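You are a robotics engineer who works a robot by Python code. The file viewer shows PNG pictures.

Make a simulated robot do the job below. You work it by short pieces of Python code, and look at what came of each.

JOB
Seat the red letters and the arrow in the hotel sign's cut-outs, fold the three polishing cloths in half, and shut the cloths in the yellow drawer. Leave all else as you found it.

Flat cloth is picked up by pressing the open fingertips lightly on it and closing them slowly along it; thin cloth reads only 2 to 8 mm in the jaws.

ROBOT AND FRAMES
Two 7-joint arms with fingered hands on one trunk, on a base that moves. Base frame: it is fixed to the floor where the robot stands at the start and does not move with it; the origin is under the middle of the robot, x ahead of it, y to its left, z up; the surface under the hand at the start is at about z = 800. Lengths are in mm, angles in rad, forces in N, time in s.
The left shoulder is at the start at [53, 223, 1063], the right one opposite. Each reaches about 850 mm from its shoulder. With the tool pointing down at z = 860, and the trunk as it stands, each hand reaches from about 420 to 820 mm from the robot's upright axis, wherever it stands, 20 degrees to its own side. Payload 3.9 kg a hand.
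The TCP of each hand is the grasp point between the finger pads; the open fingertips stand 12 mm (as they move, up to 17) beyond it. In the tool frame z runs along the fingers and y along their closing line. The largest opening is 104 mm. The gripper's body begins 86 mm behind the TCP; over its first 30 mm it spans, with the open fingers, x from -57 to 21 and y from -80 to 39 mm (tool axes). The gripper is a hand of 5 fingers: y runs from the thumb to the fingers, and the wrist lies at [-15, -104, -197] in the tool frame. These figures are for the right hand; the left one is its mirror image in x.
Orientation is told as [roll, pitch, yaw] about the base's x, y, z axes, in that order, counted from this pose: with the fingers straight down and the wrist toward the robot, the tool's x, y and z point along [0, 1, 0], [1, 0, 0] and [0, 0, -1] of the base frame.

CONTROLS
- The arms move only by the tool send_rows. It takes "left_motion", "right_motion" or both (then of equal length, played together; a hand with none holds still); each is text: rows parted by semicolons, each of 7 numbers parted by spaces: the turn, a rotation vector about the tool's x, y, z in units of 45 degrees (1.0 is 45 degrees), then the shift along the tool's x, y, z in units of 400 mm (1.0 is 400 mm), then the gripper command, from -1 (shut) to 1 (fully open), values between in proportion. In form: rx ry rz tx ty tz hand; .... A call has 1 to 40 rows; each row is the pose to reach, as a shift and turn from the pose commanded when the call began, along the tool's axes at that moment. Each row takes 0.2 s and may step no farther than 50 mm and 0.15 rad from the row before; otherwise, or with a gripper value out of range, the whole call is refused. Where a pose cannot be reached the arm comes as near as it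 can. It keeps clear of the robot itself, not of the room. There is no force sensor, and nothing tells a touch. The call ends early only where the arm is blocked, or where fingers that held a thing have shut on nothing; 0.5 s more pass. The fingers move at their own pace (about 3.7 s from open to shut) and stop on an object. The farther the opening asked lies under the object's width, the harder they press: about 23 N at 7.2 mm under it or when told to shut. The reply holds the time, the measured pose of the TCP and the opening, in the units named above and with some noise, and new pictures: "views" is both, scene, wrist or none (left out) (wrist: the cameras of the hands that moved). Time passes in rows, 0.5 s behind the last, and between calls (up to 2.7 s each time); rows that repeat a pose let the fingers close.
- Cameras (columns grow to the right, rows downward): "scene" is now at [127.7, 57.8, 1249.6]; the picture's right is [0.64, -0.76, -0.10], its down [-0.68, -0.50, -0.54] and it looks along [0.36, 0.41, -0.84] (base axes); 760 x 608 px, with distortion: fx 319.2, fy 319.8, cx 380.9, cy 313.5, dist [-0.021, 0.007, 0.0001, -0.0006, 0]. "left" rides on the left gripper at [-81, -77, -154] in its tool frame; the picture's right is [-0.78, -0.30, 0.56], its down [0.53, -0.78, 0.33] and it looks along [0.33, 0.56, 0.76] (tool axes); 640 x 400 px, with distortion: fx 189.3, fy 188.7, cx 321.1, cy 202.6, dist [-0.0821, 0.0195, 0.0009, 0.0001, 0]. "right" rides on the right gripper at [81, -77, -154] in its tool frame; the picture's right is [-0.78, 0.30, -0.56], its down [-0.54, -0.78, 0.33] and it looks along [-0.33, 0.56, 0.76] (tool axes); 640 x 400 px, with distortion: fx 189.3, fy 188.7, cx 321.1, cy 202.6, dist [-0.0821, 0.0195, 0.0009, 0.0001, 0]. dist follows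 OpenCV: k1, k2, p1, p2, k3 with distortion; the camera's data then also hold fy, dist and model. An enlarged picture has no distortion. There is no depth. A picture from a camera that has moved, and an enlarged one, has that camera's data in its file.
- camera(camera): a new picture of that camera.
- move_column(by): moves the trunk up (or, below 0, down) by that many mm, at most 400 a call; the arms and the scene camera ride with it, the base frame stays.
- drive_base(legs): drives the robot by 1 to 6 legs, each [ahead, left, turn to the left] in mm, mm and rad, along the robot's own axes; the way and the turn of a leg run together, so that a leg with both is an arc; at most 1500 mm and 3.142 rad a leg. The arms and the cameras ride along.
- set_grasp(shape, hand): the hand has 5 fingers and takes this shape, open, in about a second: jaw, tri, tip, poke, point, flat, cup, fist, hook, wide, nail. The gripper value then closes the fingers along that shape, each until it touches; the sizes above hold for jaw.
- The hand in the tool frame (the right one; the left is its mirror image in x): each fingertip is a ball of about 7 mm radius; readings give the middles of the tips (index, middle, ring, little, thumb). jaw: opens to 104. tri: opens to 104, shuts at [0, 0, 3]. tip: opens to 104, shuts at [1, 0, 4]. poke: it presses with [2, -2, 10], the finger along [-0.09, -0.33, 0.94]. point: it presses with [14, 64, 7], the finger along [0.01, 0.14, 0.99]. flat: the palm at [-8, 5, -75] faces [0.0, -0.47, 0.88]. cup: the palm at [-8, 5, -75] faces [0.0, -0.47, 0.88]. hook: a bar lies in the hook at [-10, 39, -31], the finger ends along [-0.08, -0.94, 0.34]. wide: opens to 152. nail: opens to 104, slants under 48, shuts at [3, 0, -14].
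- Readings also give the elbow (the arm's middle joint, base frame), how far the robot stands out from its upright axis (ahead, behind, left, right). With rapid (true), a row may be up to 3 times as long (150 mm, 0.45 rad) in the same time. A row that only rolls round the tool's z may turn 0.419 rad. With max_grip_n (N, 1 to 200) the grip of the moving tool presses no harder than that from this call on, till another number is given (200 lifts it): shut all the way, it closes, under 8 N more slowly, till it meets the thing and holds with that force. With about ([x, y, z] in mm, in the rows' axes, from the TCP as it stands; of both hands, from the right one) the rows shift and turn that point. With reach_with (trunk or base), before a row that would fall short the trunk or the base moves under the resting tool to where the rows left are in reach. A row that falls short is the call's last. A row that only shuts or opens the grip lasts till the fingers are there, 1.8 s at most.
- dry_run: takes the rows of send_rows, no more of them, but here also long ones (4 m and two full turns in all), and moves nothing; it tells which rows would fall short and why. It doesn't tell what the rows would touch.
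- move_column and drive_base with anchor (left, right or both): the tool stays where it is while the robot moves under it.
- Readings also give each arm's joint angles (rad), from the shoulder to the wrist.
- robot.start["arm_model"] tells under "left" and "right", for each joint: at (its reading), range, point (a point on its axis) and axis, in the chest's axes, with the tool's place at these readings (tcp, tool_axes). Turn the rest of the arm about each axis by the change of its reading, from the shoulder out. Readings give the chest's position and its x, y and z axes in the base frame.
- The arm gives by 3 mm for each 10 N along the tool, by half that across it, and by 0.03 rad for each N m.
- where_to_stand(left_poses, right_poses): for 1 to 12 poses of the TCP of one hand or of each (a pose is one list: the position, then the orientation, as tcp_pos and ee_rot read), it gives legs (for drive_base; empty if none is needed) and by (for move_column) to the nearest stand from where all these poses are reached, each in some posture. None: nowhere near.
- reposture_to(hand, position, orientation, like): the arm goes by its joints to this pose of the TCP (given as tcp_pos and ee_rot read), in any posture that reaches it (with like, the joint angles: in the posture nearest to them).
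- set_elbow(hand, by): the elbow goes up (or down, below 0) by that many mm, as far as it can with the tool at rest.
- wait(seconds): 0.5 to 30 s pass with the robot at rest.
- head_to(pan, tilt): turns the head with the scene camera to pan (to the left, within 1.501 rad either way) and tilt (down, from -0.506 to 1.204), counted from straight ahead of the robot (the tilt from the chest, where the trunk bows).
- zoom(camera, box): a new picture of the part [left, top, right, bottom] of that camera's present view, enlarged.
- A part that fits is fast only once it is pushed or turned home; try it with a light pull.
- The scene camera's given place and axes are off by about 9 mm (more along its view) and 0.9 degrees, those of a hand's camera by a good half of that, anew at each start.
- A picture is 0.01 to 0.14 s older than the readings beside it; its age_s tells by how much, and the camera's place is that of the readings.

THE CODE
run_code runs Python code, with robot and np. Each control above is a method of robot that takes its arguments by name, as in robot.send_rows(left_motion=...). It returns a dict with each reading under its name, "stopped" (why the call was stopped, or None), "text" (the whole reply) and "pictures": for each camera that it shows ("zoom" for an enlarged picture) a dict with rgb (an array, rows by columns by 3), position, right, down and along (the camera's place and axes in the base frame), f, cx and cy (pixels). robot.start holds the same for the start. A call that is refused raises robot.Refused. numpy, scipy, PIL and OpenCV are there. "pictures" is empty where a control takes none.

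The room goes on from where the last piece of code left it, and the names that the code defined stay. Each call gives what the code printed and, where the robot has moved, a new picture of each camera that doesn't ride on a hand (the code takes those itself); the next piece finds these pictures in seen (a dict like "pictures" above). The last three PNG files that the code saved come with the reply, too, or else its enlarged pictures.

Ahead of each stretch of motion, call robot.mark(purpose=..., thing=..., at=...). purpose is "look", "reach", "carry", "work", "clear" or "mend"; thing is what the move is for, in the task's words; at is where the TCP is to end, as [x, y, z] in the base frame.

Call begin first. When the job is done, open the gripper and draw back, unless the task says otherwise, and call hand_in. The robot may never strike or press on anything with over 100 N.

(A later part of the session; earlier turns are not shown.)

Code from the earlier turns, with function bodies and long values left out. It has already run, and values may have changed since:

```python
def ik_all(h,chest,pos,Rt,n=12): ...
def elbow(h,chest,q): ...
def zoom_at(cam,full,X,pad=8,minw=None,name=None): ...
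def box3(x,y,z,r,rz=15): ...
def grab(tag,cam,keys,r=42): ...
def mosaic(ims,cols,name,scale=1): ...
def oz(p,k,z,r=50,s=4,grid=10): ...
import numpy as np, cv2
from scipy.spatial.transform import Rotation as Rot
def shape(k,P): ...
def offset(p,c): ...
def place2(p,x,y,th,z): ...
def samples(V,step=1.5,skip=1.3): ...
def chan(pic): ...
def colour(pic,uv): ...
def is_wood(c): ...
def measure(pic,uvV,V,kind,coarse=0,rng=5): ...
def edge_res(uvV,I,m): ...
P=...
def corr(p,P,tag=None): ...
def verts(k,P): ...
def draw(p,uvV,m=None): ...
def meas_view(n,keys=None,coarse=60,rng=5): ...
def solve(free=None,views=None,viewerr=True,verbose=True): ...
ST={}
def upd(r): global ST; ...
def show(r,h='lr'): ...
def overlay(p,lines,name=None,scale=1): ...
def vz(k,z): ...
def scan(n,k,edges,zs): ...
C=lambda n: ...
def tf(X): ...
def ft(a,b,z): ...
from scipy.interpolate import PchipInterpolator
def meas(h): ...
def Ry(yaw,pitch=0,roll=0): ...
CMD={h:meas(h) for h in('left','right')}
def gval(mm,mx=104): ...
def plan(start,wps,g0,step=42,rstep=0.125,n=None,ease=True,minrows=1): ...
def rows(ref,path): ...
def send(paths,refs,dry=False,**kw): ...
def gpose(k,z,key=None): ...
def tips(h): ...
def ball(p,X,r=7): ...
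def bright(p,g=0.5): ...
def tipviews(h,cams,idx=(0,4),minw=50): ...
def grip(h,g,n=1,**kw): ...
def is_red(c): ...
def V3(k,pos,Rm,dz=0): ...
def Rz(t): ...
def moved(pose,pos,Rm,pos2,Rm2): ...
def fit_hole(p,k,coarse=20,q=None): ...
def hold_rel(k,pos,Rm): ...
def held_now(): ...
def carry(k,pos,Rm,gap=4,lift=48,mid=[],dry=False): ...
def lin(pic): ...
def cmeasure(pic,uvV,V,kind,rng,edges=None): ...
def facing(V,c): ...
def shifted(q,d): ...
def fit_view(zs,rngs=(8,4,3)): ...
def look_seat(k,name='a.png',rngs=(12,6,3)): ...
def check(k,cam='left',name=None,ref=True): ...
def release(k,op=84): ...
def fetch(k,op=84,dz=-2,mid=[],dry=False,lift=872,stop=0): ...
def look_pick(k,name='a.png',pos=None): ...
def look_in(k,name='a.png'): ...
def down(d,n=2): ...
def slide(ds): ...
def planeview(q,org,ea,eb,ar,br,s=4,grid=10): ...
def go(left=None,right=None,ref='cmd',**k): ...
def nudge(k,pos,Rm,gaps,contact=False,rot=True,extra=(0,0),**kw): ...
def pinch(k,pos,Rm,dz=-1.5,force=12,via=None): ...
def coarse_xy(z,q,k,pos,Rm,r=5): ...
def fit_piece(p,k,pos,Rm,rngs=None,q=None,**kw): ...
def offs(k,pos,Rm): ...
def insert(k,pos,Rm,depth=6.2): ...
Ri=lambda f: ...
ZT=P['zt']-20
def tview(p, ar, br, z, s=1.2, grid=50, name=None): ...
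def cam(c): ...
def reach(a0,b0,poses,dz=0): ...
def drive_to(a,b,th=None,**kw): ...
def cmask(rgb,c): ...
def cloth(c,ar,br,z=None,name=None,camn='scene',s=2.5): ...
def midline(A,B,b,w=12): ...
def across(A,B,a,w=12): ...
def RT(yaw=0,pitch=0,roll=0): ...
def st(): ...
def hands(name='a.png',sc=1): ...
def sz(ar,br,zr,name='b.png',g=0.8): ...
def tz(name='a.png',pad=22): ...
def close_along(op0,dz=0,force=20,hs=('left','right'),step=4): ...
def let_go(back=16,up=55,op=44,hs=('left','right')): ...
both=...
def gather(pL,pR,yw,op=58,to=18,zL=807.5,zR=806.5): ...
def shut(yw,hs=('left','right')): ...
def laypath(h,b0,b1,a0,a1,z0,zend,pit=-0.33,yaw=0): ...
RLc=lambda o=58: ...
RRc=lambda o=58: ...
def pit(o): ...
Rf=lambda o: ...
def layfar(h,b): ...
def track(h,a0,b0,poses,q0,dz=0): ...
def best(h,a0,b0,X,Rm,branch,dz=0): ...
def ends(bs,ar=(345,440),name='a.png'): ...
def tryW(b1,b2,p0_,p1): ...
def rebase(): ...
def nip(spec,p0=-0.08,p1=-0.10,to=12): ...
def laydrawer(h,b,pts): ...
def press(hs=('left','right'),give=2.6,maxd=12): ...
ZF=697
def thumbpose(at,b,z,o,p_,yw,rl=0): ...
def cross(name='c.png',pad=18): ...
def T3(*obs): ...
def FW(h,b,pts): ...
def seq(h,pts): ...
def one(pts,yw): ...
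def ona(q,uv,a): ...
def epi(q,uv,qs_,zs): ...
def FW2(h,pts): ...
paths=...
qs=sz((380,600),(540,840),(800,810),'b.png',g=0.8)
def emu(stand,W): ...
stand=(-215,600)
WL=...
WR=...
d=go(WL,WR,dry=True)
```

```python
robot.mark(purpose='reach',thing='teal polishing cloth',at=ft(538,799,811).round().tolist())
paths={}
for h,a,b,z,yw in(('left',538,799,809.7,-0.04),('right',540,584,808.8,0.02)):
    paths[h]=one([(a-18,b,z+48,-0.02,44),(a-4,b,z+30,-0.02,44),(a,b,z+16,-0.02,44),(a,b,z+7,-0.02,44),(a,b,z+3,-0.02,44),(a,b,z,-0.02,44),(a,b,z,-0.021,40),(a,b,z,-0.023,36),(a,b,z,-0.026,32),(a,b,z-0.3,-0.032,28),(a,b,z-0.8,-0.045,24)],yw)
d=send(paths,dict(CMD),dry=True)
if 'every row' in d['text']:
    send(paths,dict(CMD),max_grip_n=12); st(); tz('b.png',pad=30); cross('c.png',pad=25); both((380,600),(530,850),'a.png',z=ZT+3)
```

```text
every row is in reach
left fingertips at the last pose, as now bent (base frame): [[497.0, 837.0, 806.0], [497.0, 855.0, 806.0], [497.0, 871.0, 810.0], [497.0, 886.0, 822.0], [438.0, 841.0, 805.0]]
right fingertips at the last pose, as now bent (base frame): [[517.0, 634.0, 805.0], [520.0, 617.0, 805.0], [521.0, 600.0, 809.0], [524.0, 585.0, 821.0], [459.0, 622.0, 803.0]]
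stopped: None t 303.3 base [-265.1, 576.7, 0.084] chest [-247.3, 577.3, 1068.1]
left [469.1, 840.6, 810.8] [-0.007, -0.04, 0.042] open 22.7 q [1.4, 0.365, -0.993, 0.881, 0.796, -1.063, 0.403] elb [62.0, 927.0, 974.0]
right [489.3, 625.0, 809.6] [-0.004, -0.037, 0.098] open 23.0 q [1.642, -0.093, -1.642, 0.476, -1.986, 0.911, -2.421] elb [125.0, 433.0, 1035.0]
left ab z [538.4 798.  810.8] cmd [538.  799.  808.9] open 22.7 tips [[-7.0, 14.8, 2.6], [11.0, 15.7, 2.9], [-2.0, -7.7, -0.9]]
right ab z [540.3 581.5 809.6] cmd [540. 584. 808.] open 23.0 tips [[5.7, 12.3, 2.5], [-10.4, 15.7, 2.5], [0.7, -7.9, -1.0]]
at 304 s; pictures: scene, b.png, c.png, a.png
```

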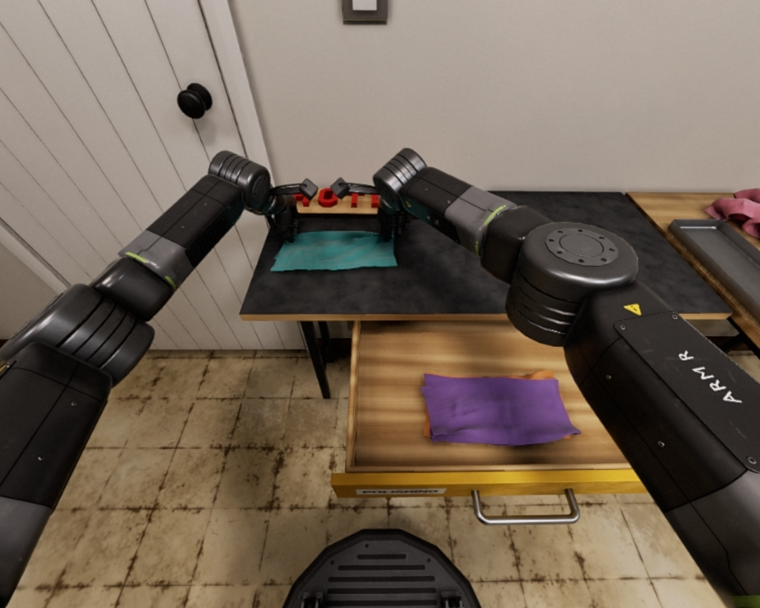

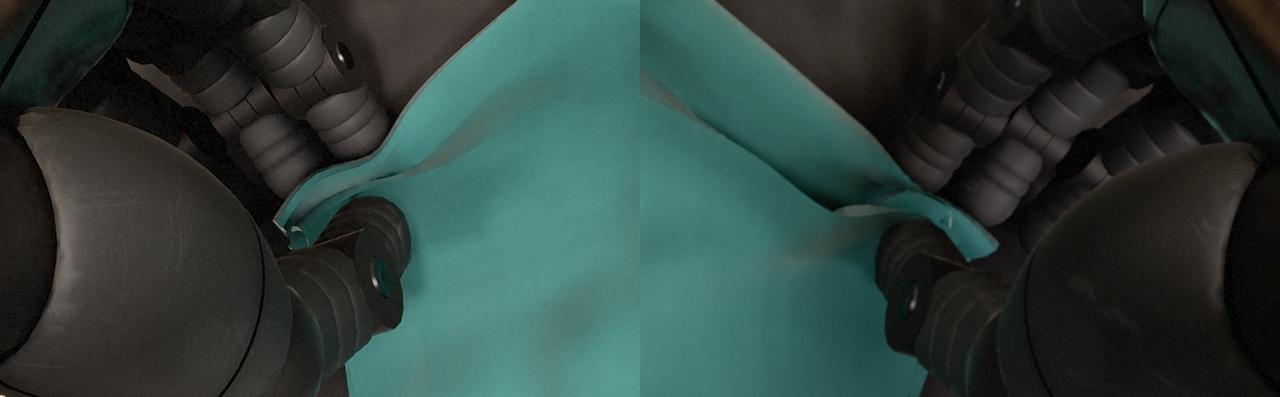

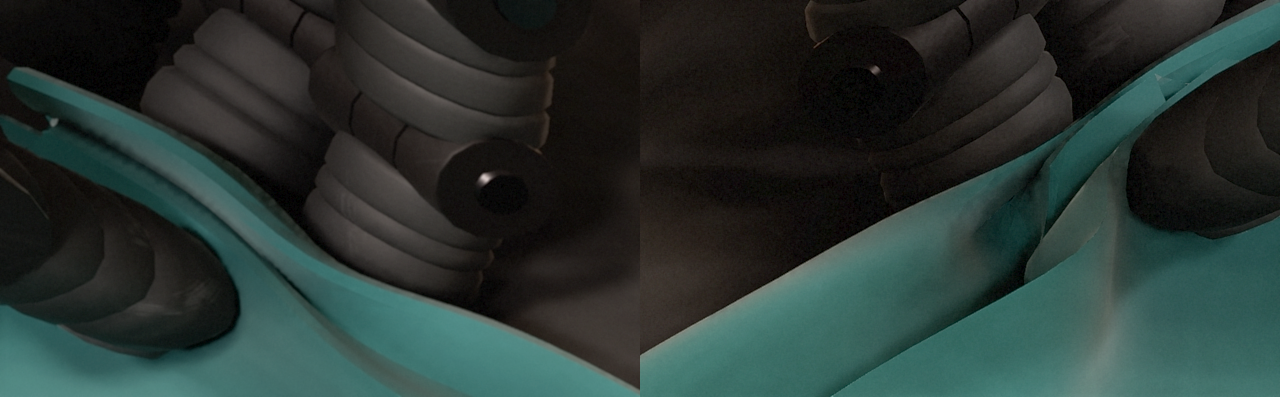

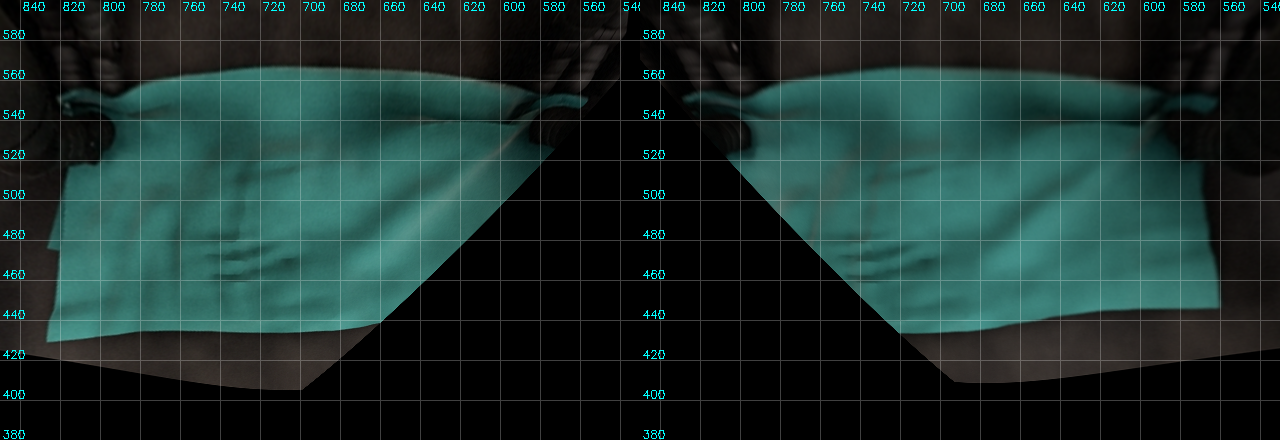

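```python
r=send({'left':one([(538,799,809.3,-0.08,None)],-0.04),'right':one([(540,584,808.5,-0.08,None)],0.02)},dict(CMD),max_grip_n=12); st()
for stand in((-380,320),(-390,380)):
    print('==',stand)
    WL=emu(stand,FW2('left',[(280,497,955,0),(280,497,855,0.0),(235,497,815,0.2),(255,497,810,0.45),(160,497,730,-0.1),(145,497,725,-0.15)]))
    WR=emu(stand,FW2('right',[(280,281,955,0),(280,281,855,0.0),(235,281,815,0.2),(255,281,810,0.45),(160,281,730,-0.1),(145,281,725,-0.15)]))
    d=robot.dry_run(left_motion=rows(CMD['left'],WL),right_motion=rows(CMD['right'],WR)); print(d['text'][:400])
    WC=emu(stand,[(ft(160,497,800),RT(-0.03,-0.05),0),(ft(60,440,830),RT(0,-0.5),0),(ft(-20,400,800),RT(0,-0.7),0),(ft(-15,391,731),RT(0,-0.7),0),(ft(140,391,731),RT(0,-0.7),0),(ft(285,391,731),RT(0,-0.7),0)])
    d=robot.dry_run(left_motion=rows(CMD['left'],WC)); print(d['text'][:600])
```

```text
stopped: None t 304.4 base [-265.1, 576.8, 0.084] chest [-247.6, 577.3, 1068.2]
left [467.8, 840.2, 811.1] [-0.009, -0.077, 0.04] open 15.7 q [1.375, 0.393, -0.993, 0.944, 0.77, -1.042, 0.438] elb [56.0, 935.0, 968.0]
right [488.7, 625.9, 810.7] [-0.003, -0.079, 0.096] open 13.4 q [1.648, -0.044, -1.677, 0.59, -2.046, 0.895, -2.309] elb [129.0, 417.0, 1036.0]
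left ab z [537.  797.7 811.1] cmd [538.  799.  809.3] open 15.7 tips [[-6.1, 11.6, 2.9], [11.3, 13.1, 3.0], [-1.4, -5.9, 0.3]]
right ab z [539.8 582.4 810.7] cmd [540.  584.  808.5] open 13.4 tips [[5.0, 11.5, 2.9], [-11.1, 10.9, 3.2], [0.7, -6.0, 0.0]]
== (-380, 320)
every row is in reach
left fingertips at the last pose, as now bent (base frame): [[255.0, 793.0, 724.0], [255.0, 810.0, 724.0], [251.0, 826.0, 727.0], [250.0, 841.0, 739.0], [236.0, 797.0, 724.0]]
right fingertips at the last pose, as now bent (base frame): [[272.0, 588.0, 724.0], [273.0, 572.0, 724.0], [272.0, 555.0, 726.0], [274.0, 540.0, 739.0], [254.0, 582.0, 724.0]]
left hand would fall short: row 3 (row 3: joint 4 at its end (1 is at the shoulder); short by 77.0 mm and 0.175 rad; another posture of the arm reaches the last pose; with reach_with the robot looks for a place from which the rows are in reach)
left fingertips at the last pose, as now bent (base frame): [[402.0, 699.0, 737.0], [401.0, 716.0, 737.0], [396.0, 732.0, 738.0], [388.0, 746.0, 748.0], [386.0, 703.0, 727.0]]
== (-390, 380)
every row is in reach
left fingertips at the last pose, as now bent (base frame): [[270.0, 734.0, 724.0], [270.0, 751.0, 724.0], [266.0, 767.0, 727.0], [265.0, 782.0, 739.0], [251.0, 738.0, 724.0]]
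right fingertips at the last pose, as now bent (base frame): [[287.0, 529.0, 724.0], [287.0, 513.0, 724.0], [287.0, 496.0, 727.0], [288.0, 481.0, 739.0], [269.0, 523.0, 724.0]]
every row is in reach
left fingertips at the last pose, as now bent (base frame): [[417.0, 640.0, 737.0], [416.0, 657.0, 738.0], [411.0, 673.0, 738.0], [403.0, 687.0, 748.0], [401.0, 644.0, 728.0]]
at 304 s; pictures: scene
```

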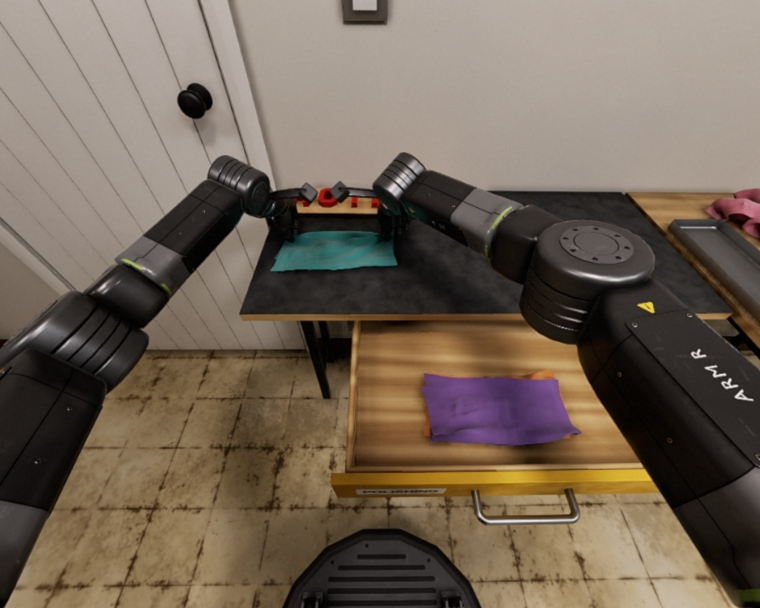

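```python
stand=(-405,385)
robot.mark(purpose='carry',thing='teal polishing cloth',at=ft(275,498,958).round().tolist())
WL=FW2('left',[(535,799,832,-0.07),(510,790,905,-0.04)])+emu(stand,FW2('left',[(275,498,958,0.0)]))
WR=FW2('right',[(537,584,832,-0.07),(511,575,905,-0.04)])+emu(stand,FW2('right',[(275,283,958,0.0)]))
d=go(WL,WR,dry=True,step=28)
if 'every row' in d['text']:
    r=go(WL,WR,step=28); st()
    if not r['stopped']:
        r=drive_to(*stand); st()
        boxL=[ft(a,b,z) for a in(245,305) for b in(450,530) for z in(815,950)]; boxR=[ft(a,b,z) for a in(245,305) for b in(245,325) for z in(815,950)]
        Z={k+c:corr(zoom_at(c,cam(c),bx,pad=2),P) for k,bx in(('L',boxL),('R',boxR)) for c in('left','right')}
        mosaic([bright(Z[k],0.8)['rgb'] for k in('Lleft','Rright','Lright','Rleft')],2,'a.png'); qs=sz((245,305),(250,530),(800,965),'b.png',g=0.7)
```

```text
every row is in reach
left fingertips at the last pose, as now bent (base frame): [[414.0, 743.0, 955.0], [414.0, 760.0, 955.0], [411.0, 775.0, 958.0], [412.0, 790.0, 970.0], [396.0, 747.0, 958.0]]
right fingertips at the last pose, as now bent (base frame): [[431.0, 537.0, 955.0], [432.0, 521.0, 955.0], [432.0, 504.0, 958.0], [435.0, 489.0, 970.0], [414.0, 531.0, 958.0]]
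stopped: None t 306.9 base [-265.1, 576.8, 0.084] chest [-246.5, 576.8, 1067.9]
left [402.4, 747.6, 958.8] [0.0, 0.003, 0.056] open 7.3 q [1.583, 0.346, -0.983, 1.257, 0.817, -1.539, 0.674] elb [75.0, 922.0, 1030.0]
right [420.4, 530.6, 958.4] [0.0, -0.002, 0.103] open 4.2 q [1.92, 0.394, -1.597, 1.241, -1.906, 1.243, -2.255] elb [119.0, 275.0, 1123.0]
left ab z [464.1 711.  958.8] cmd [464.5 710.1 958. ] open 7.3 tips [[-6.9, 10.3, 3.8], [10.9, 11.2, 3.9], [-1.1, -5.4, 1.2]]
right ab z [463.7 493.2 958.4] cmd [464.5 495.1 958. ] open 4.2 tips [[4.8, 10.6, 4.5], [-11.5, 8.9, 3.5], [0.8, -6.7, 1.6]]
stopped: None t 309.6 base [-432.2, 348.3, 0.08] chest [-417.6, 348.7, 1067.9]
left [231.7, 519.6, 958.3] [0.0, 0.003, 0.054] open 6.7 q [1.583, 0.346, -0.983, 1.257, 0.817, -1.538, 0.674] elb [-96.0, 694.0, 1030.0]
right [249.4, 302.1, 958.0] [-0.004, 0.004, 0.103] open 4.2 q [1.92, 0.391, -1.597, 1.234, -1.902, 1.246, -2.26] elb [-52.0, 48.0, 1123.0]
stand [-401.26  383.53    0.  ]
left ab z [274.7 498.2 958.3] cmd [275.2 497.3 957.5] open 6.7 tips [[-6.6, 10.3, 3.4], [11.1, 10.1, 4.0], [-1.7, -6.5, 1.3]]
right ab z [274. 280. 958.] cmd [274.9 281.9 957.6] open 4.2 tips [[4.8, 10.6, 4.5], [-11.5, 8.9, 3.5], [0.8, -6.7, 1.6]]
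at 310 s; pictures: scene, a.png, b.png
```

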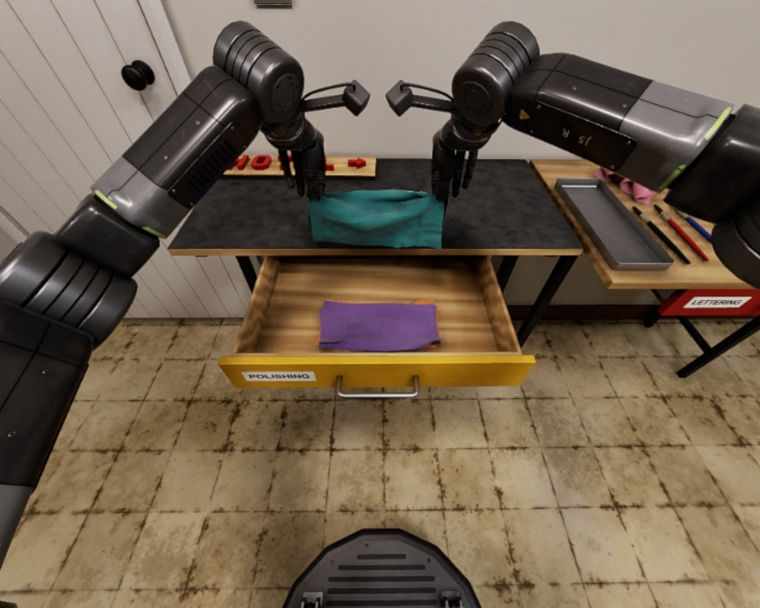

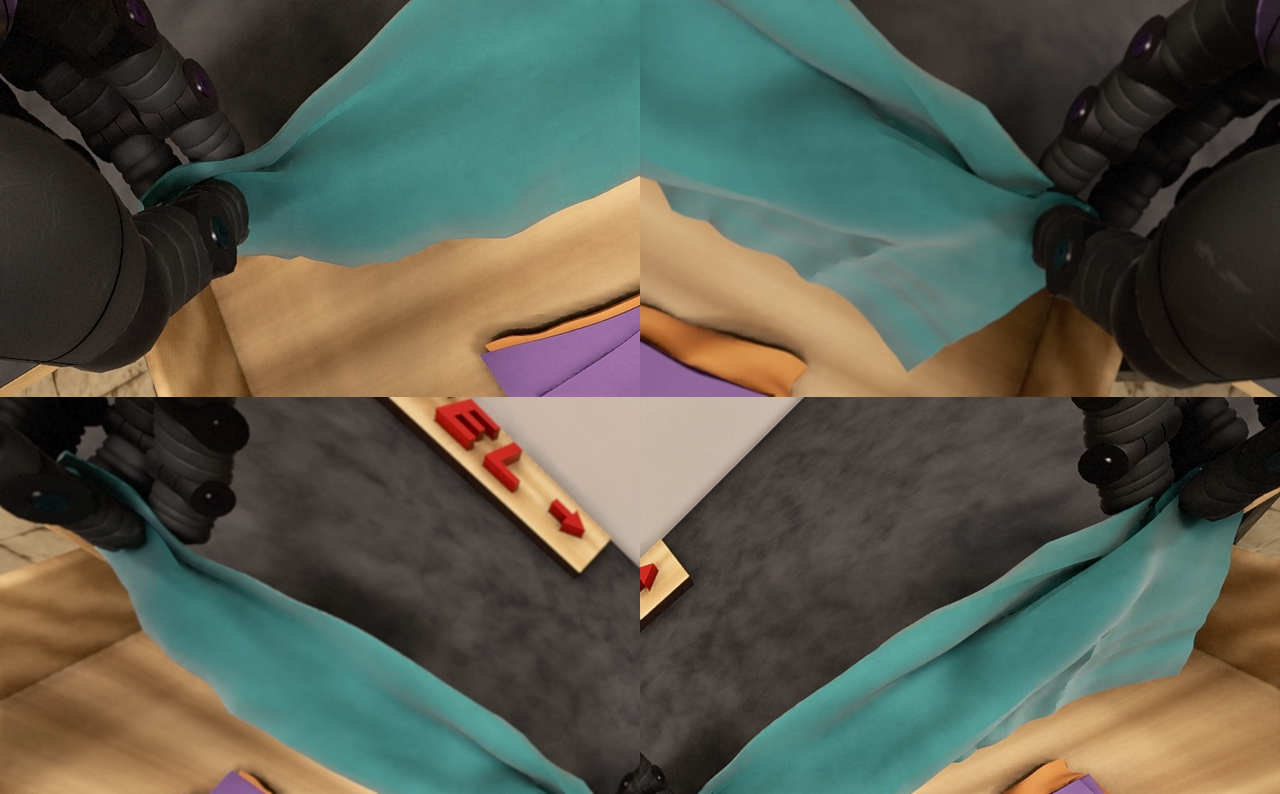

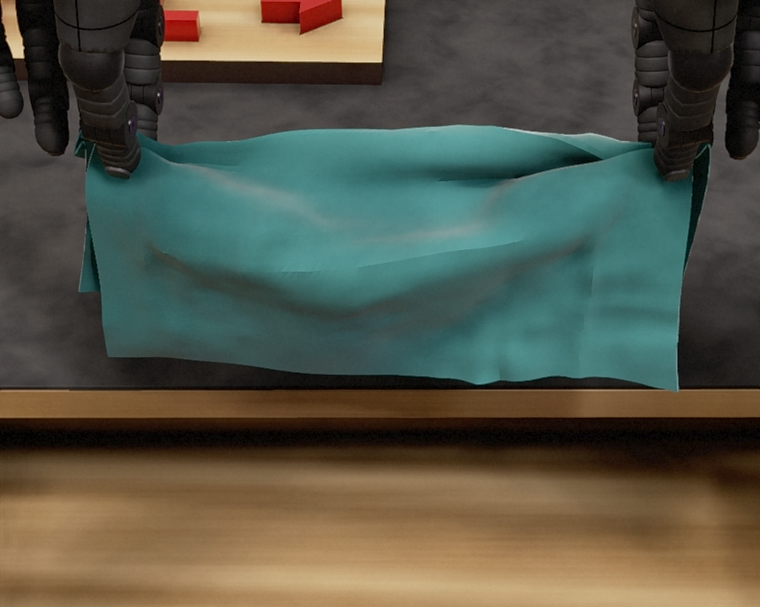

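```python
print('R near',T3((qs,(678,390)),(Z['Rright'],(268,371)),(Z['Rleft'],(541,274))))
print('L near',T3((qs,(107,356)),(Z['Lleft'],(353,266))),[ona(qs,(107,356),a).tolist() for a in(265,275,285,295)])
print('L far',[ona(qs,(79,291),a).tolist() for a in(275,285,295,305)], T3((qs,(79,291)),(Z['Lleft'],(300,256))))
print('mid near',[ona(qs,(380,374),a).tolist() for a in(255,265,275,285)])
im=bright(qs,0.55)['rgb']; mosaic([cv2.resize(im[110:400,40:200],None,fx=3,fy=3,interpolation=cv2.INTER_CUBIC),cv2.resize(im[110:400,580:740],None,fx=3,fy=3,interpolation=cv2.INTER_CUBIC)],2,'a.png')
both((100,310),(230,550),'c.png',z=ZF+8)
```

```text
R near (array([243., 267., 863.]), [0.6, 1.0, 0.4])
L near (array([273., 512., 856.]), [6.3, 6.3]) [[265.0, 516.0, 864.0], [275.0, 518.0, 856.0], [285.0, 521.0, 849.0], [295.0, 523.0, 841.0]]
L far [[275.0, 525.0, 891.0], [285.0, 527.0, 884.0], [295.0, 530.0, 877.0], [305.0, 532.0, 870.0]] (array([275., 517., 888.]), [7.9, 7.9])
mid near [[255.0, 395.0, 862.0], [265.0, 395.0, 854.0], [275.0, 396.0, 846.0], [285.0, 396.0, 838.0]]
at 310 s; pictures: a.png, c.png
```

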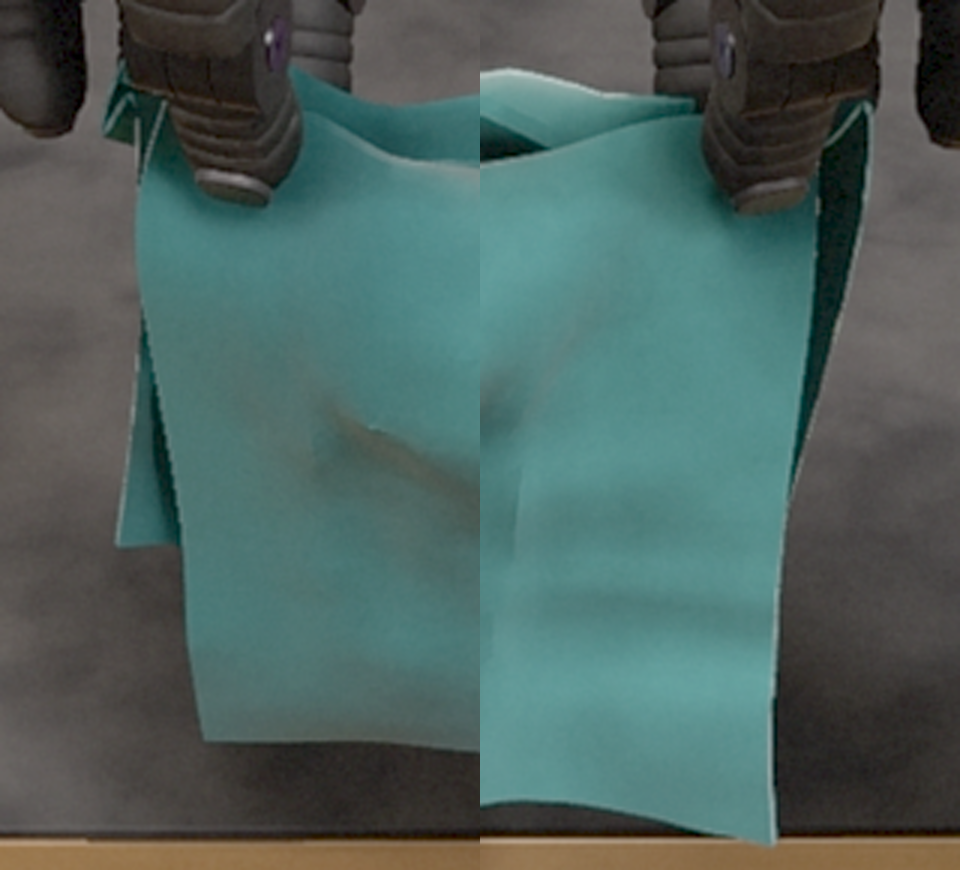

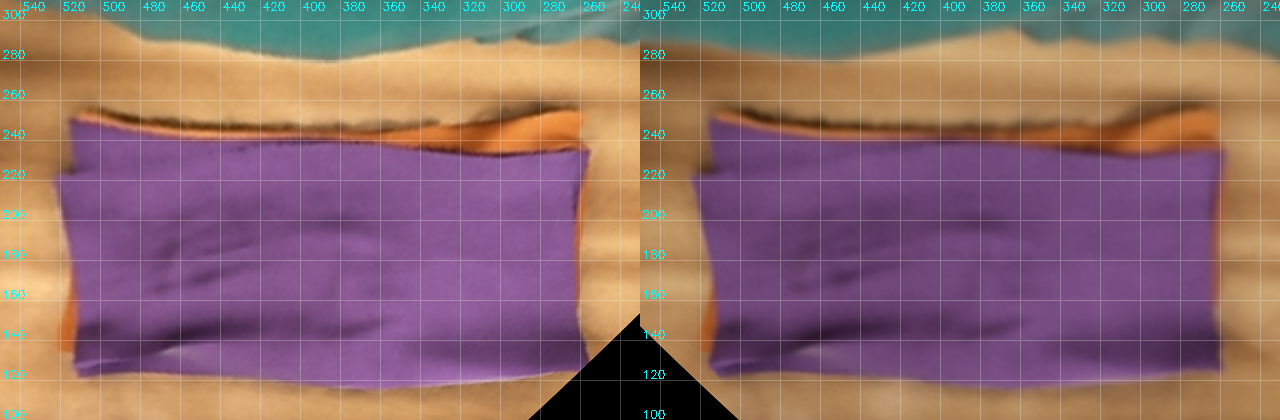

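```python
robot.mark(purpose='work',thing='teal polishing cloth',at=ft(246,496,780).round().tolist())
WL=FW2('left',[(274,497,880,0.0),(268,496,822,0.0),(252,496,806,0.0),(242,496,793,0.0),(246,496,780,0.0)])
WR=FW2('right',[(284,282,878,0.0),(290,283,812,-0.02),(268,283,800,-0.02),(242,283,792,-0.03),(224,282,776,-0.04)])
# same number of rows between the same waypoints for both hands
def sync(WL,WR,ns):
    paths={}
    for h,W in(('left',WL),('right',WR)):
        Ps=np.array([CMD[h][0]]+[w[0] for w in W]); rv=np.array([np.zeros(3)]+[Rot.from_matrix(w[1]@CMD[h][1].T).as_rotvec() for w in W]); s=np.r_[0,np.cumsum(ns)]
        y=PchipInterpolator(s,np.c_[Ps,rv])(np.arange(1,s[-1]+1)); paths[h]=[(v[:3],Rot.from_rotvec(v[3:]).as_matrix()@CMD[h][1],-1) for v in y]
    return paths
paths=sync(WL,WR,[3,3,1,2,1]); d=send(paths,dict(CMD),dry=True)
if 'every row' in d['text']:
    send(paths,dict(CMD)); st()
    boxL=[ft(a,b,z) for a in(200,300) for b in(450,540) for z in(700,780)]; boxR=[ft(a,b,z) for a in(190,300) for b in(245,325) for z in(700,780)]
    Z={k+c:corr(zoom_at(c,cam(c),bx,pad=2),P) for k,bx in(('L',boxL),('R',boxR)) for c in('left','right')}
    mosaic([bright(Z[k],0.8)['rgb'] for k in('Lleft','Rright','Lright','Rleft')],2,'a.png'); qs=sz((180,305),(250,535),(700,790),'b.png',g=0.7); both((100,340),(230,550),'c.png',z=ZF+8)
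```

```text
every row is in reach
left fingertips at the last pose, as now bent (base frame): [[212.0, 511.0, 777.0], [211.0, 528.0, 777.0], [205.0, 544.0, 781.0], [206.0, 560.0, 793.0], [196.0, 515.0, 780.0]]
right fingertips at the last pose, as now bent (base frame): [[208.0, 305.0, 773.0], [208.0, 288.0, 773.0], [204.0, 271.0, 777.0], [207.0, 256.0, 789.0], [192.0, 299.0, 774.0]]
stopped: None t 313.0 base [-432.2, 348.3, 0.08] chest [-418.1, 348.7, 1067.7]
left [201.6, 515.4, 781.2] [0.0, 0.002, 0.054] open 6.7 q [1.248, 0.433, -1.073, 1.426, 0.628, -1.316, 0.827] elb [-135.0, 717.0, 931.0]
right [198.0, 299.2, 776.8] [-0.005, -0.038, 0.11] open 4.2 q [1.651, 0.501, -1.747, 1.541, -2.299, 1.066, -1.874] elb [-58.0, 14.0, 1037.0]
left ab z [244.4 496.5 781.2] cmd [246. 496. 780.] open 6.7 tips [[-6.6, 10.3, 3.4], [11.1, 10.1, 4.0], [-1.7, -6.5, 1.3]]
right ab z [222.5 281.4 776.8] cmd [224. 282. 776.] open 4.2 tips [[4.8, 10.6, 4.5], [-11.5, 8.9, 3.5], [0.8, -6.7, 1.6]]
at 313 s; pictures: scene, a.png, b.png, c.png
```

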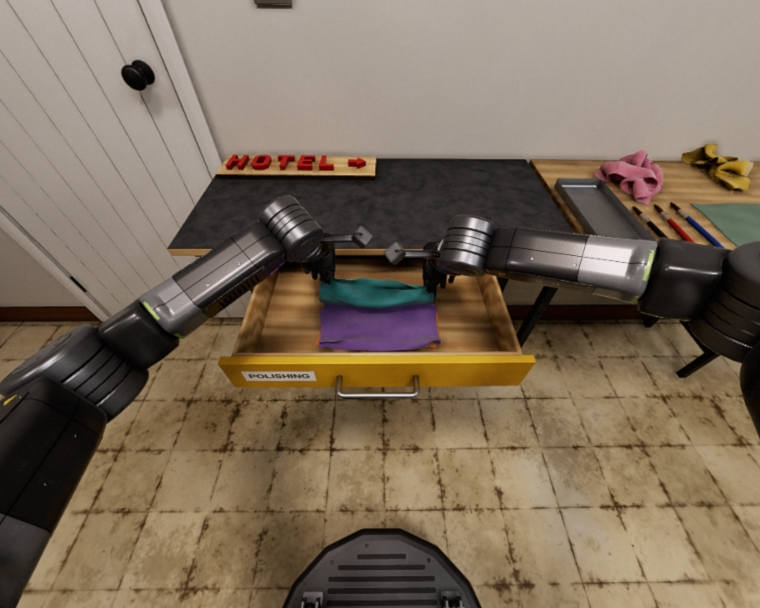

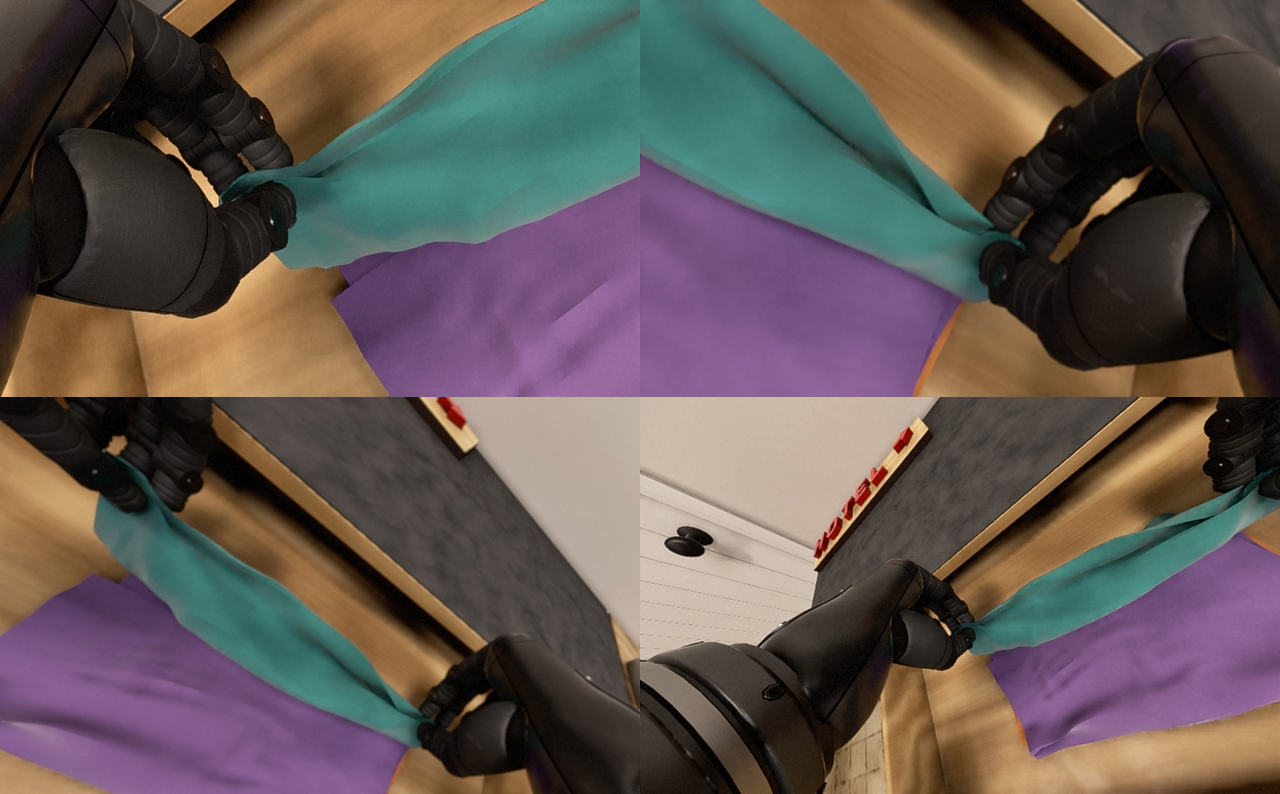

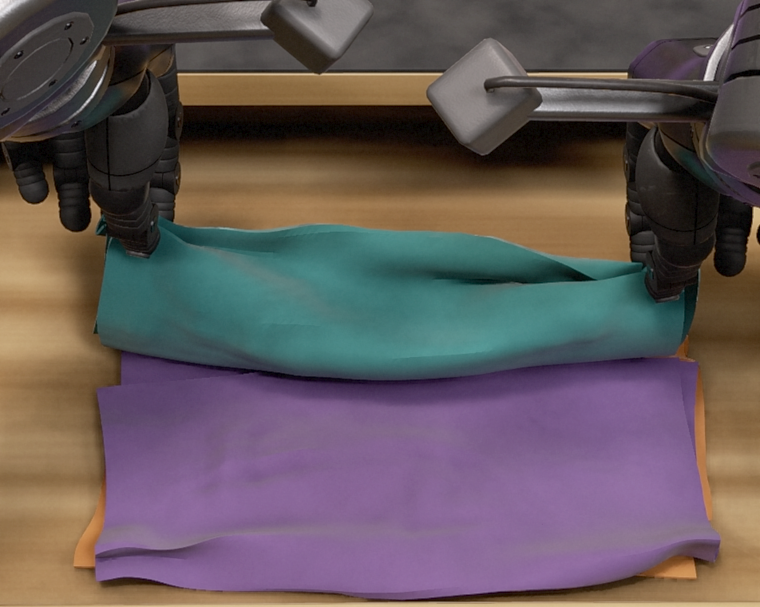

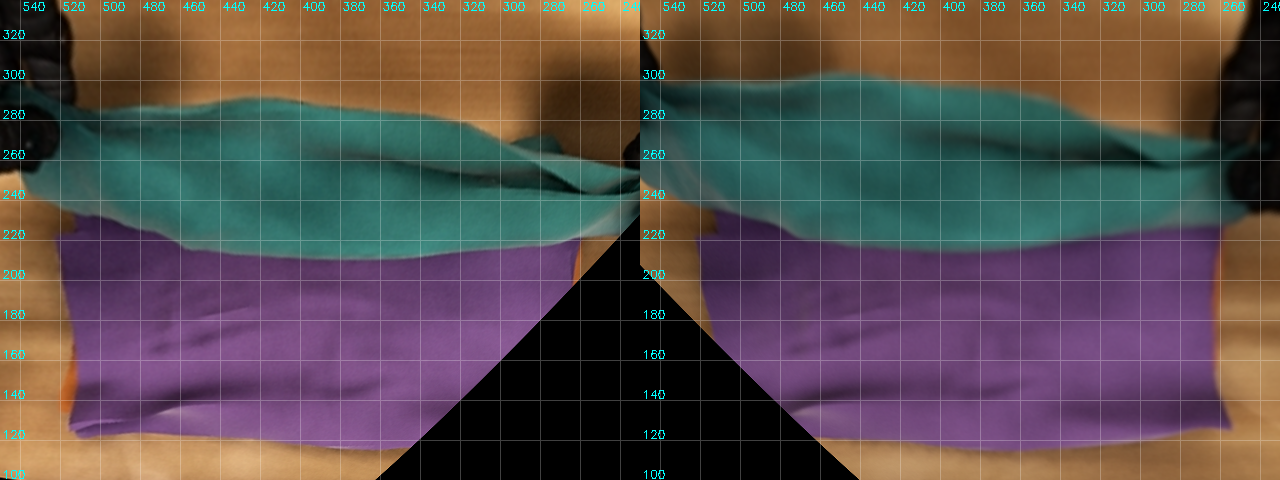

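```python
robot.mark(purpose='carry',thing='teal polishing cloth',at=ft(194,496,732).round().tolist())
WL=FW2('left',[(226,496,768,-0.03),(206,496,747,-0.07),(194,496,732,-0.1)])
WR=FW2('right',[(202,282,759,-0.06),(182,282,742,-0.09),(170,282,731,-0.11)])
paths=sync(WL,WR,[2,1,2]); d=send(paths,dict(CMD),dry=True)
if 'every row' in d['text']:
    send(paths,dict(CMD)); st()
    hands('a.png'); qs=sz((120,305),(250,535),(700,740),'b.png',g=0.7); both((100,320),(230,550),'c.png',z=ZF+8)
```

```text
every row is in reach
left fingertips at the last pose, as now bent (base frame): [[161.0, 506.0, 730.0], [160.0, 523.0, 730.0], [153.0, 539.0, 733.0], [153.0, 555.0, 745.0], [144.0, 510.0, 731.0]]
right fingertips at the last pose, as now bent (base frame): [[155.0, 300.0, 729.0], [154.0, 284.0, 729.0], [150.0, 267.0, 732.0], [152.0, 252.0, 744.0], [138.0, 295.0, 729.0]]
stopped: None t 314.9 base [-432.2, 348.3, 0.08] chest [-418.6, 348.6, 1067.7]
left [149.9, 511.4, 733.5] [0.003, -0.094, 0.058] open 6.7 q [1.084, 0.541, -1.134, 1.682, 0.419, -1.272, 1.025] elb [-175.0, 746.0, 896.0]
right [143.7, 294.8, 732.0] [-0.005, -0.108, 0.105] open 4.2 q [1.548, 0.569, -1.799, 1.766, -2.581, 1.129, -1.627] elb [-71.0, -8.0, 1008.0]
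left ab z [192.5 496.9 733.5] cmd [194. 496. 732.] open 6.7 tips [[-6.6, 10.3, 3.4], [11.1, 10.1, 4.0], [-1.1, -5.2, 0.0]]
right ab z [168.1 281.6 732. ] cmd [170. 282. 731.] open 4.2 tips [[4.8, 10.6, 4.5], [-11.5, 8.9, 3.5], [0.8, -6.7, 1.6]]
at 315 s; pictures: scene, a.png, b.png, c.png
```

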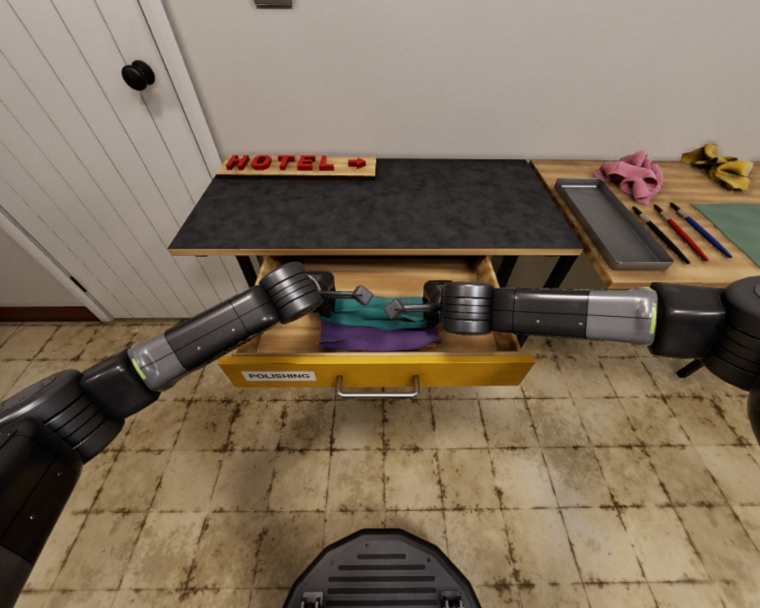

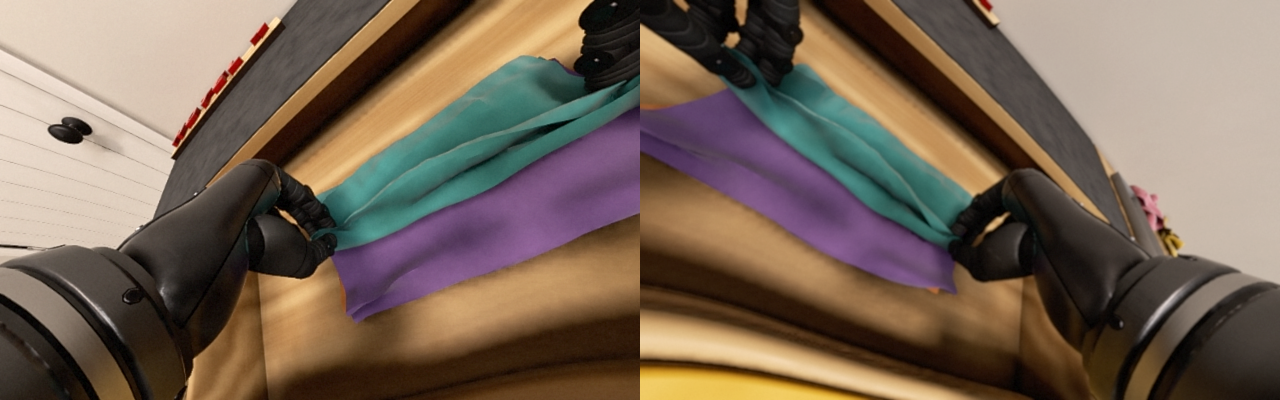

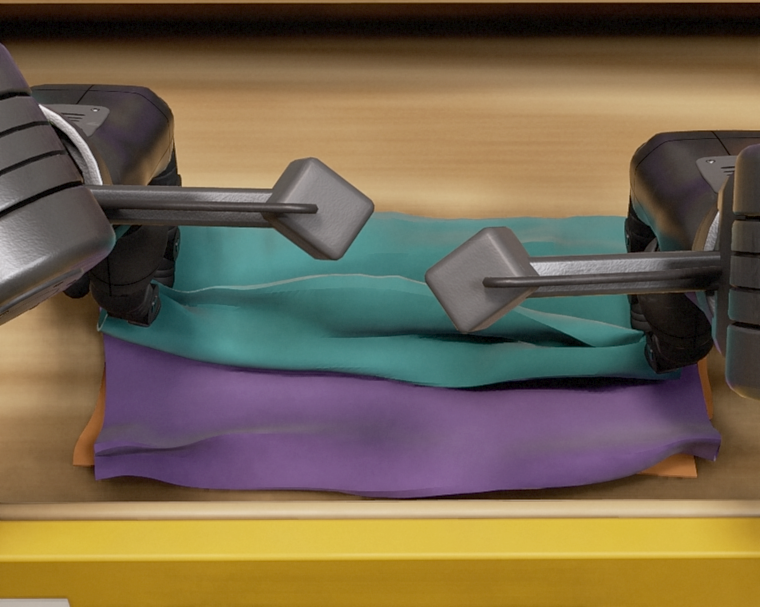

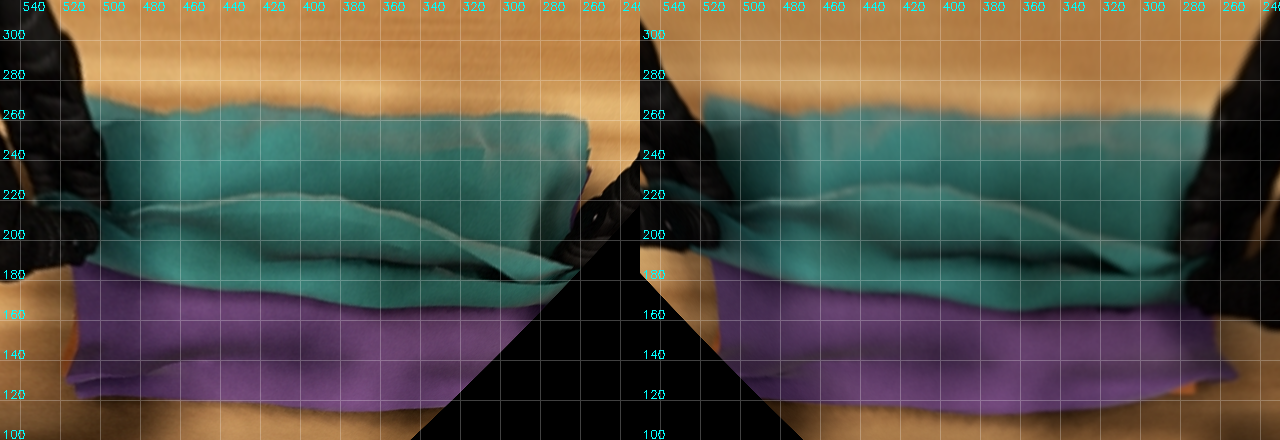

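```python
box=[ft(a,b,z) for a in(170,285) for b in(250,525) for z in(702,730)]
def big(c,bx): return corr(zoom_at(c,cam(c),bx,pad=2),P)
ZL=big('left',[ft(a,b,z) for a in(190,285) for b in(250,400) for z in(702,725)]); ZR=big('right',[ft(a,b,z) for a in(190,285) for b in(380,530) for z in(702,725)])
mosaic([bright(ZL,0.75)['rgb'],bright(ZR,0.75)['rgb']],2,'a.png')
L2=big('left',[ft(a,b,z) for a in(170,285) for b in(320,460) for z in(702,725)]); R2=big('right',[ft(a,b,z) for a in(170,285) for b in(320,460) for z in(702,725)])
mosaic([tview(q,(150,290),(310,470),z,3,20) for z in(708,716) for q in(L2,R2)],2,'b.png')
# plane-sweep stereo for the height of the top layer
def hmap(q1,q2,ar,br,zs,win=21):
    best=None
    S=[]
    for z in zs:
        A=[cv2.cvtColor(tview(q,ar,br,z,2,0),cv2.COLOR_RGB2GRAY).astype(np.float32) for q in(q1,q2)]
        A=[cv2.GaussianBlur(x,(0,0),1.5)-cv2.GaussianBlur(x,(0,0),8) for x in A]
        f=lambda x:cv2.GaussianBlur(x,(0,0),win/2)
        S.append(f(A[0]*A[1])/np.sqrt(f(A[0]**2)*f(A[1]**2)+1e-3))
    S=np.array(S); return np.array(zs)[S.argmax(0)],S.max(0)
H,Cc=hmap(L2,R2,(110,290),(330,450),np.arange(696,745,1.))
for i in range(10,360,20): print(290-i/2,[(int(H[i,j]),round(float(Cc[i,j]),1)) for j in(30,90,150,210)])
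```

```text
285.0 [(705, 0.9), (705, 0.9), (696, 1.0), (696, 0.9)]
275.0 [(706, 0.9), (697, 0.9), (702, 0.9), (701, 0.9)]
265.0 [(705, 0.8), (701, 0.8), (710, 0.8), (700, 0.7)]
255.0 [(712, 0.7), (710, 0.7), (719, 0.8), (704, 0.7)]
245.0 [(719, 0.6), (717, 0.7), (713, 0.7), (710, 0.7)]
235.0 [(725, 0.5), (715, 0.8), (703, 0.8), (717, 0.8)]
225.0 [(725, 0.5), (721, 0.6), (714, 0.9), (705, 0.9)]
215.0 [(731, 0.8), (728, 0.8), (723, 0.9), (714, 0.9)]
205.0 [(732, 0.9), (731, 0.9), (727, 0.9), (726, 0.8)]
195.0 [(731, 0.9), (712, 1.0), (729, 0.9), (737, 0.8)]
185.0 [(703, 1.0), (713, 1.0), (713, 1.0), (716, 0.9)]
175.0 [(703, 1.0), (700, 1.0), (696, 1.0), (716, 0.9)]
165.0 [(706, 0.8), (700, 1.0), (696, 1.0), (705, 0.9)]
155.0 [(696, 0.3), (709, 0.8), (705, 0.7), (706, 0.4)]
145.0 [(696, 0.5), (725, 0.0), (721, 0.3), (735, 0.5)]
135.0 [(707, 0.2), (698, -0.2), (744, 0.4), (738, 0.7)]
125.0 [(729, 0.0), (696, -0.2), (744, -0.0), (741, 0.8)]
115.0 [(732, 0.0), (696, -0.0), (696, -0.0), (744, 0.9)]
at 315 s; pictures: a.png, b.png
```

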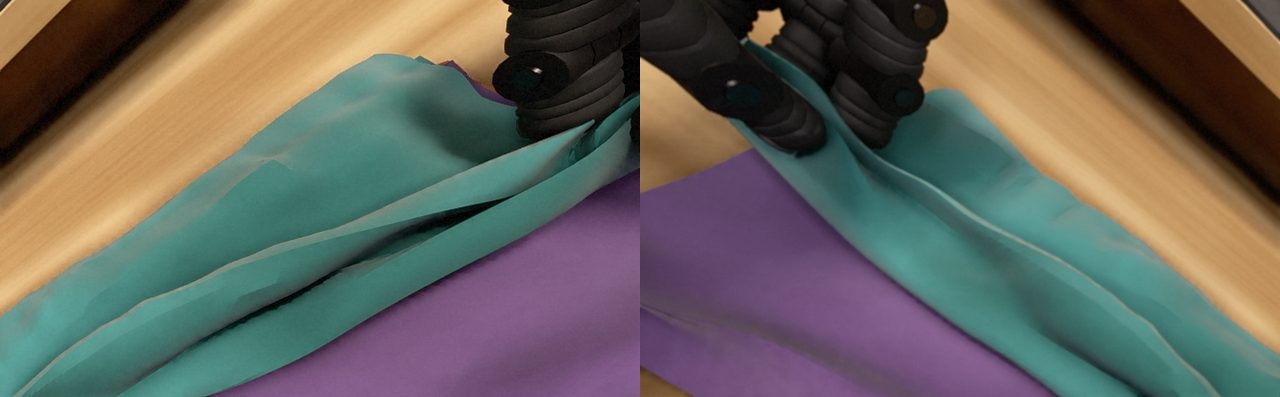

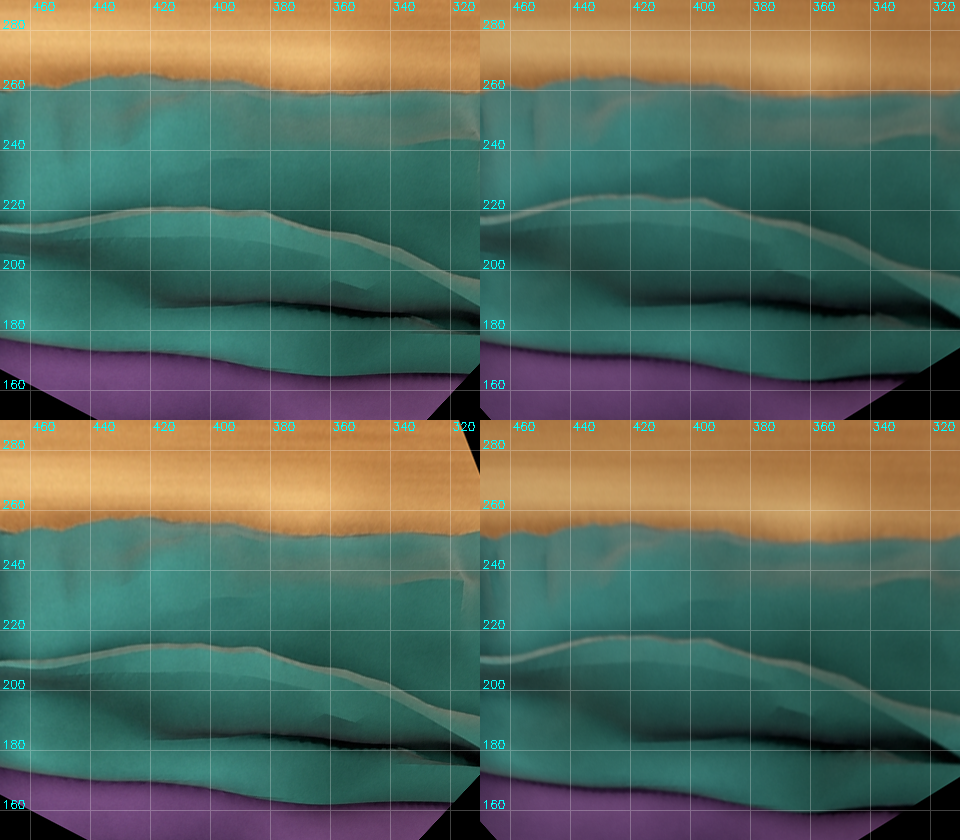

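```python
robot.mark(purpose='clear',thing='teal polishing cloth',at=ft(195,496,775).round().tolist())
paths={'left':seq('left',[(188,496,729,-0.15,None),(184,496,726,-0.2,None),(180,496,725,-0.2,18),(175,496,725,-0.18,32),(174,496,733,-0.14,42),(182,496,753,-0.08,44),(195,496,775,-0.03,44)]),
       'right':seq('right',[(162,282,729,-0.14,None),(156,282,726,-0.17,None),(153,282,725,-0.17,18),(149,282,725,-0.15,32),(150,282,733,-0.12,42),(165,282,753,-0.07,44),(190,282,775,-0.03,44)])}
d=send(paths,dict(CMD),dry=True)
if 'every row' in d['text']:
    send(paths,dict(CMD),max_grip_n=12); st()
    hands('a.png'); qs=sz((110,290),(250,535),(700,740),'b.png',g=0.7); both((100,300),(230,550),'c.png',z=ZF+12)
```

```text
every row is in reach
left fingertips at the last pose, as now bent (base frame): [[162.0, 506.0, 772.0], [161.0, 523.0, 772.0], [155.0, 539.0, 776.0], [155.0, 555.0, 788.0], [146.0, 510.0, 775.0]]
right fingertips at the last pose, as now bent (base frame): [[174.0, 302.0, 772.0], [174.0, 286.0, 772.0], [170.0, 268.0, 776.0], [173.0, 254.0, 788.0], [158.0, 296.0, 773.0]]
stopped: None t 316.8 base [-432.2, 348.3, 0.08] chest [-418.5, 348.6, 1068.0]
left [151.1, 511.0, 776.3] [0.0, -0.028, 0.058] open 42.6 q [1.175, 0.529, -1.094, 1.682, 0.564, -1.384, 0.963] elb [-159.0, 744.0, 918.0]
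right [163.2, 296.2, 775.6] [-0.002, -0.03, 0.105] open 43.1 q [1.644, 0.552, -1.749, 1.688, -2.34, 1.133, -1.791] elb [-64.0, -1.9, 1036.0]
left ab z [193.7 496.4 776.3] cmd [195. 496. 775.] open 42.6 tips [[-5.8, 29.2, 4.2], [10.9, 29.2, 3.6], [-0.6, -28.9, 3.7]]
right ab z [187.6 281.4 775.6] cmd [190. 282. 775.] open 43.1 tips [[6.9, 29.1, 3.8], [-10.8, 29.2, 4.2], [-0.1, -29.9, 2.8]]
at 317 s; pictures: scene, a.png, b.png, c.png
```

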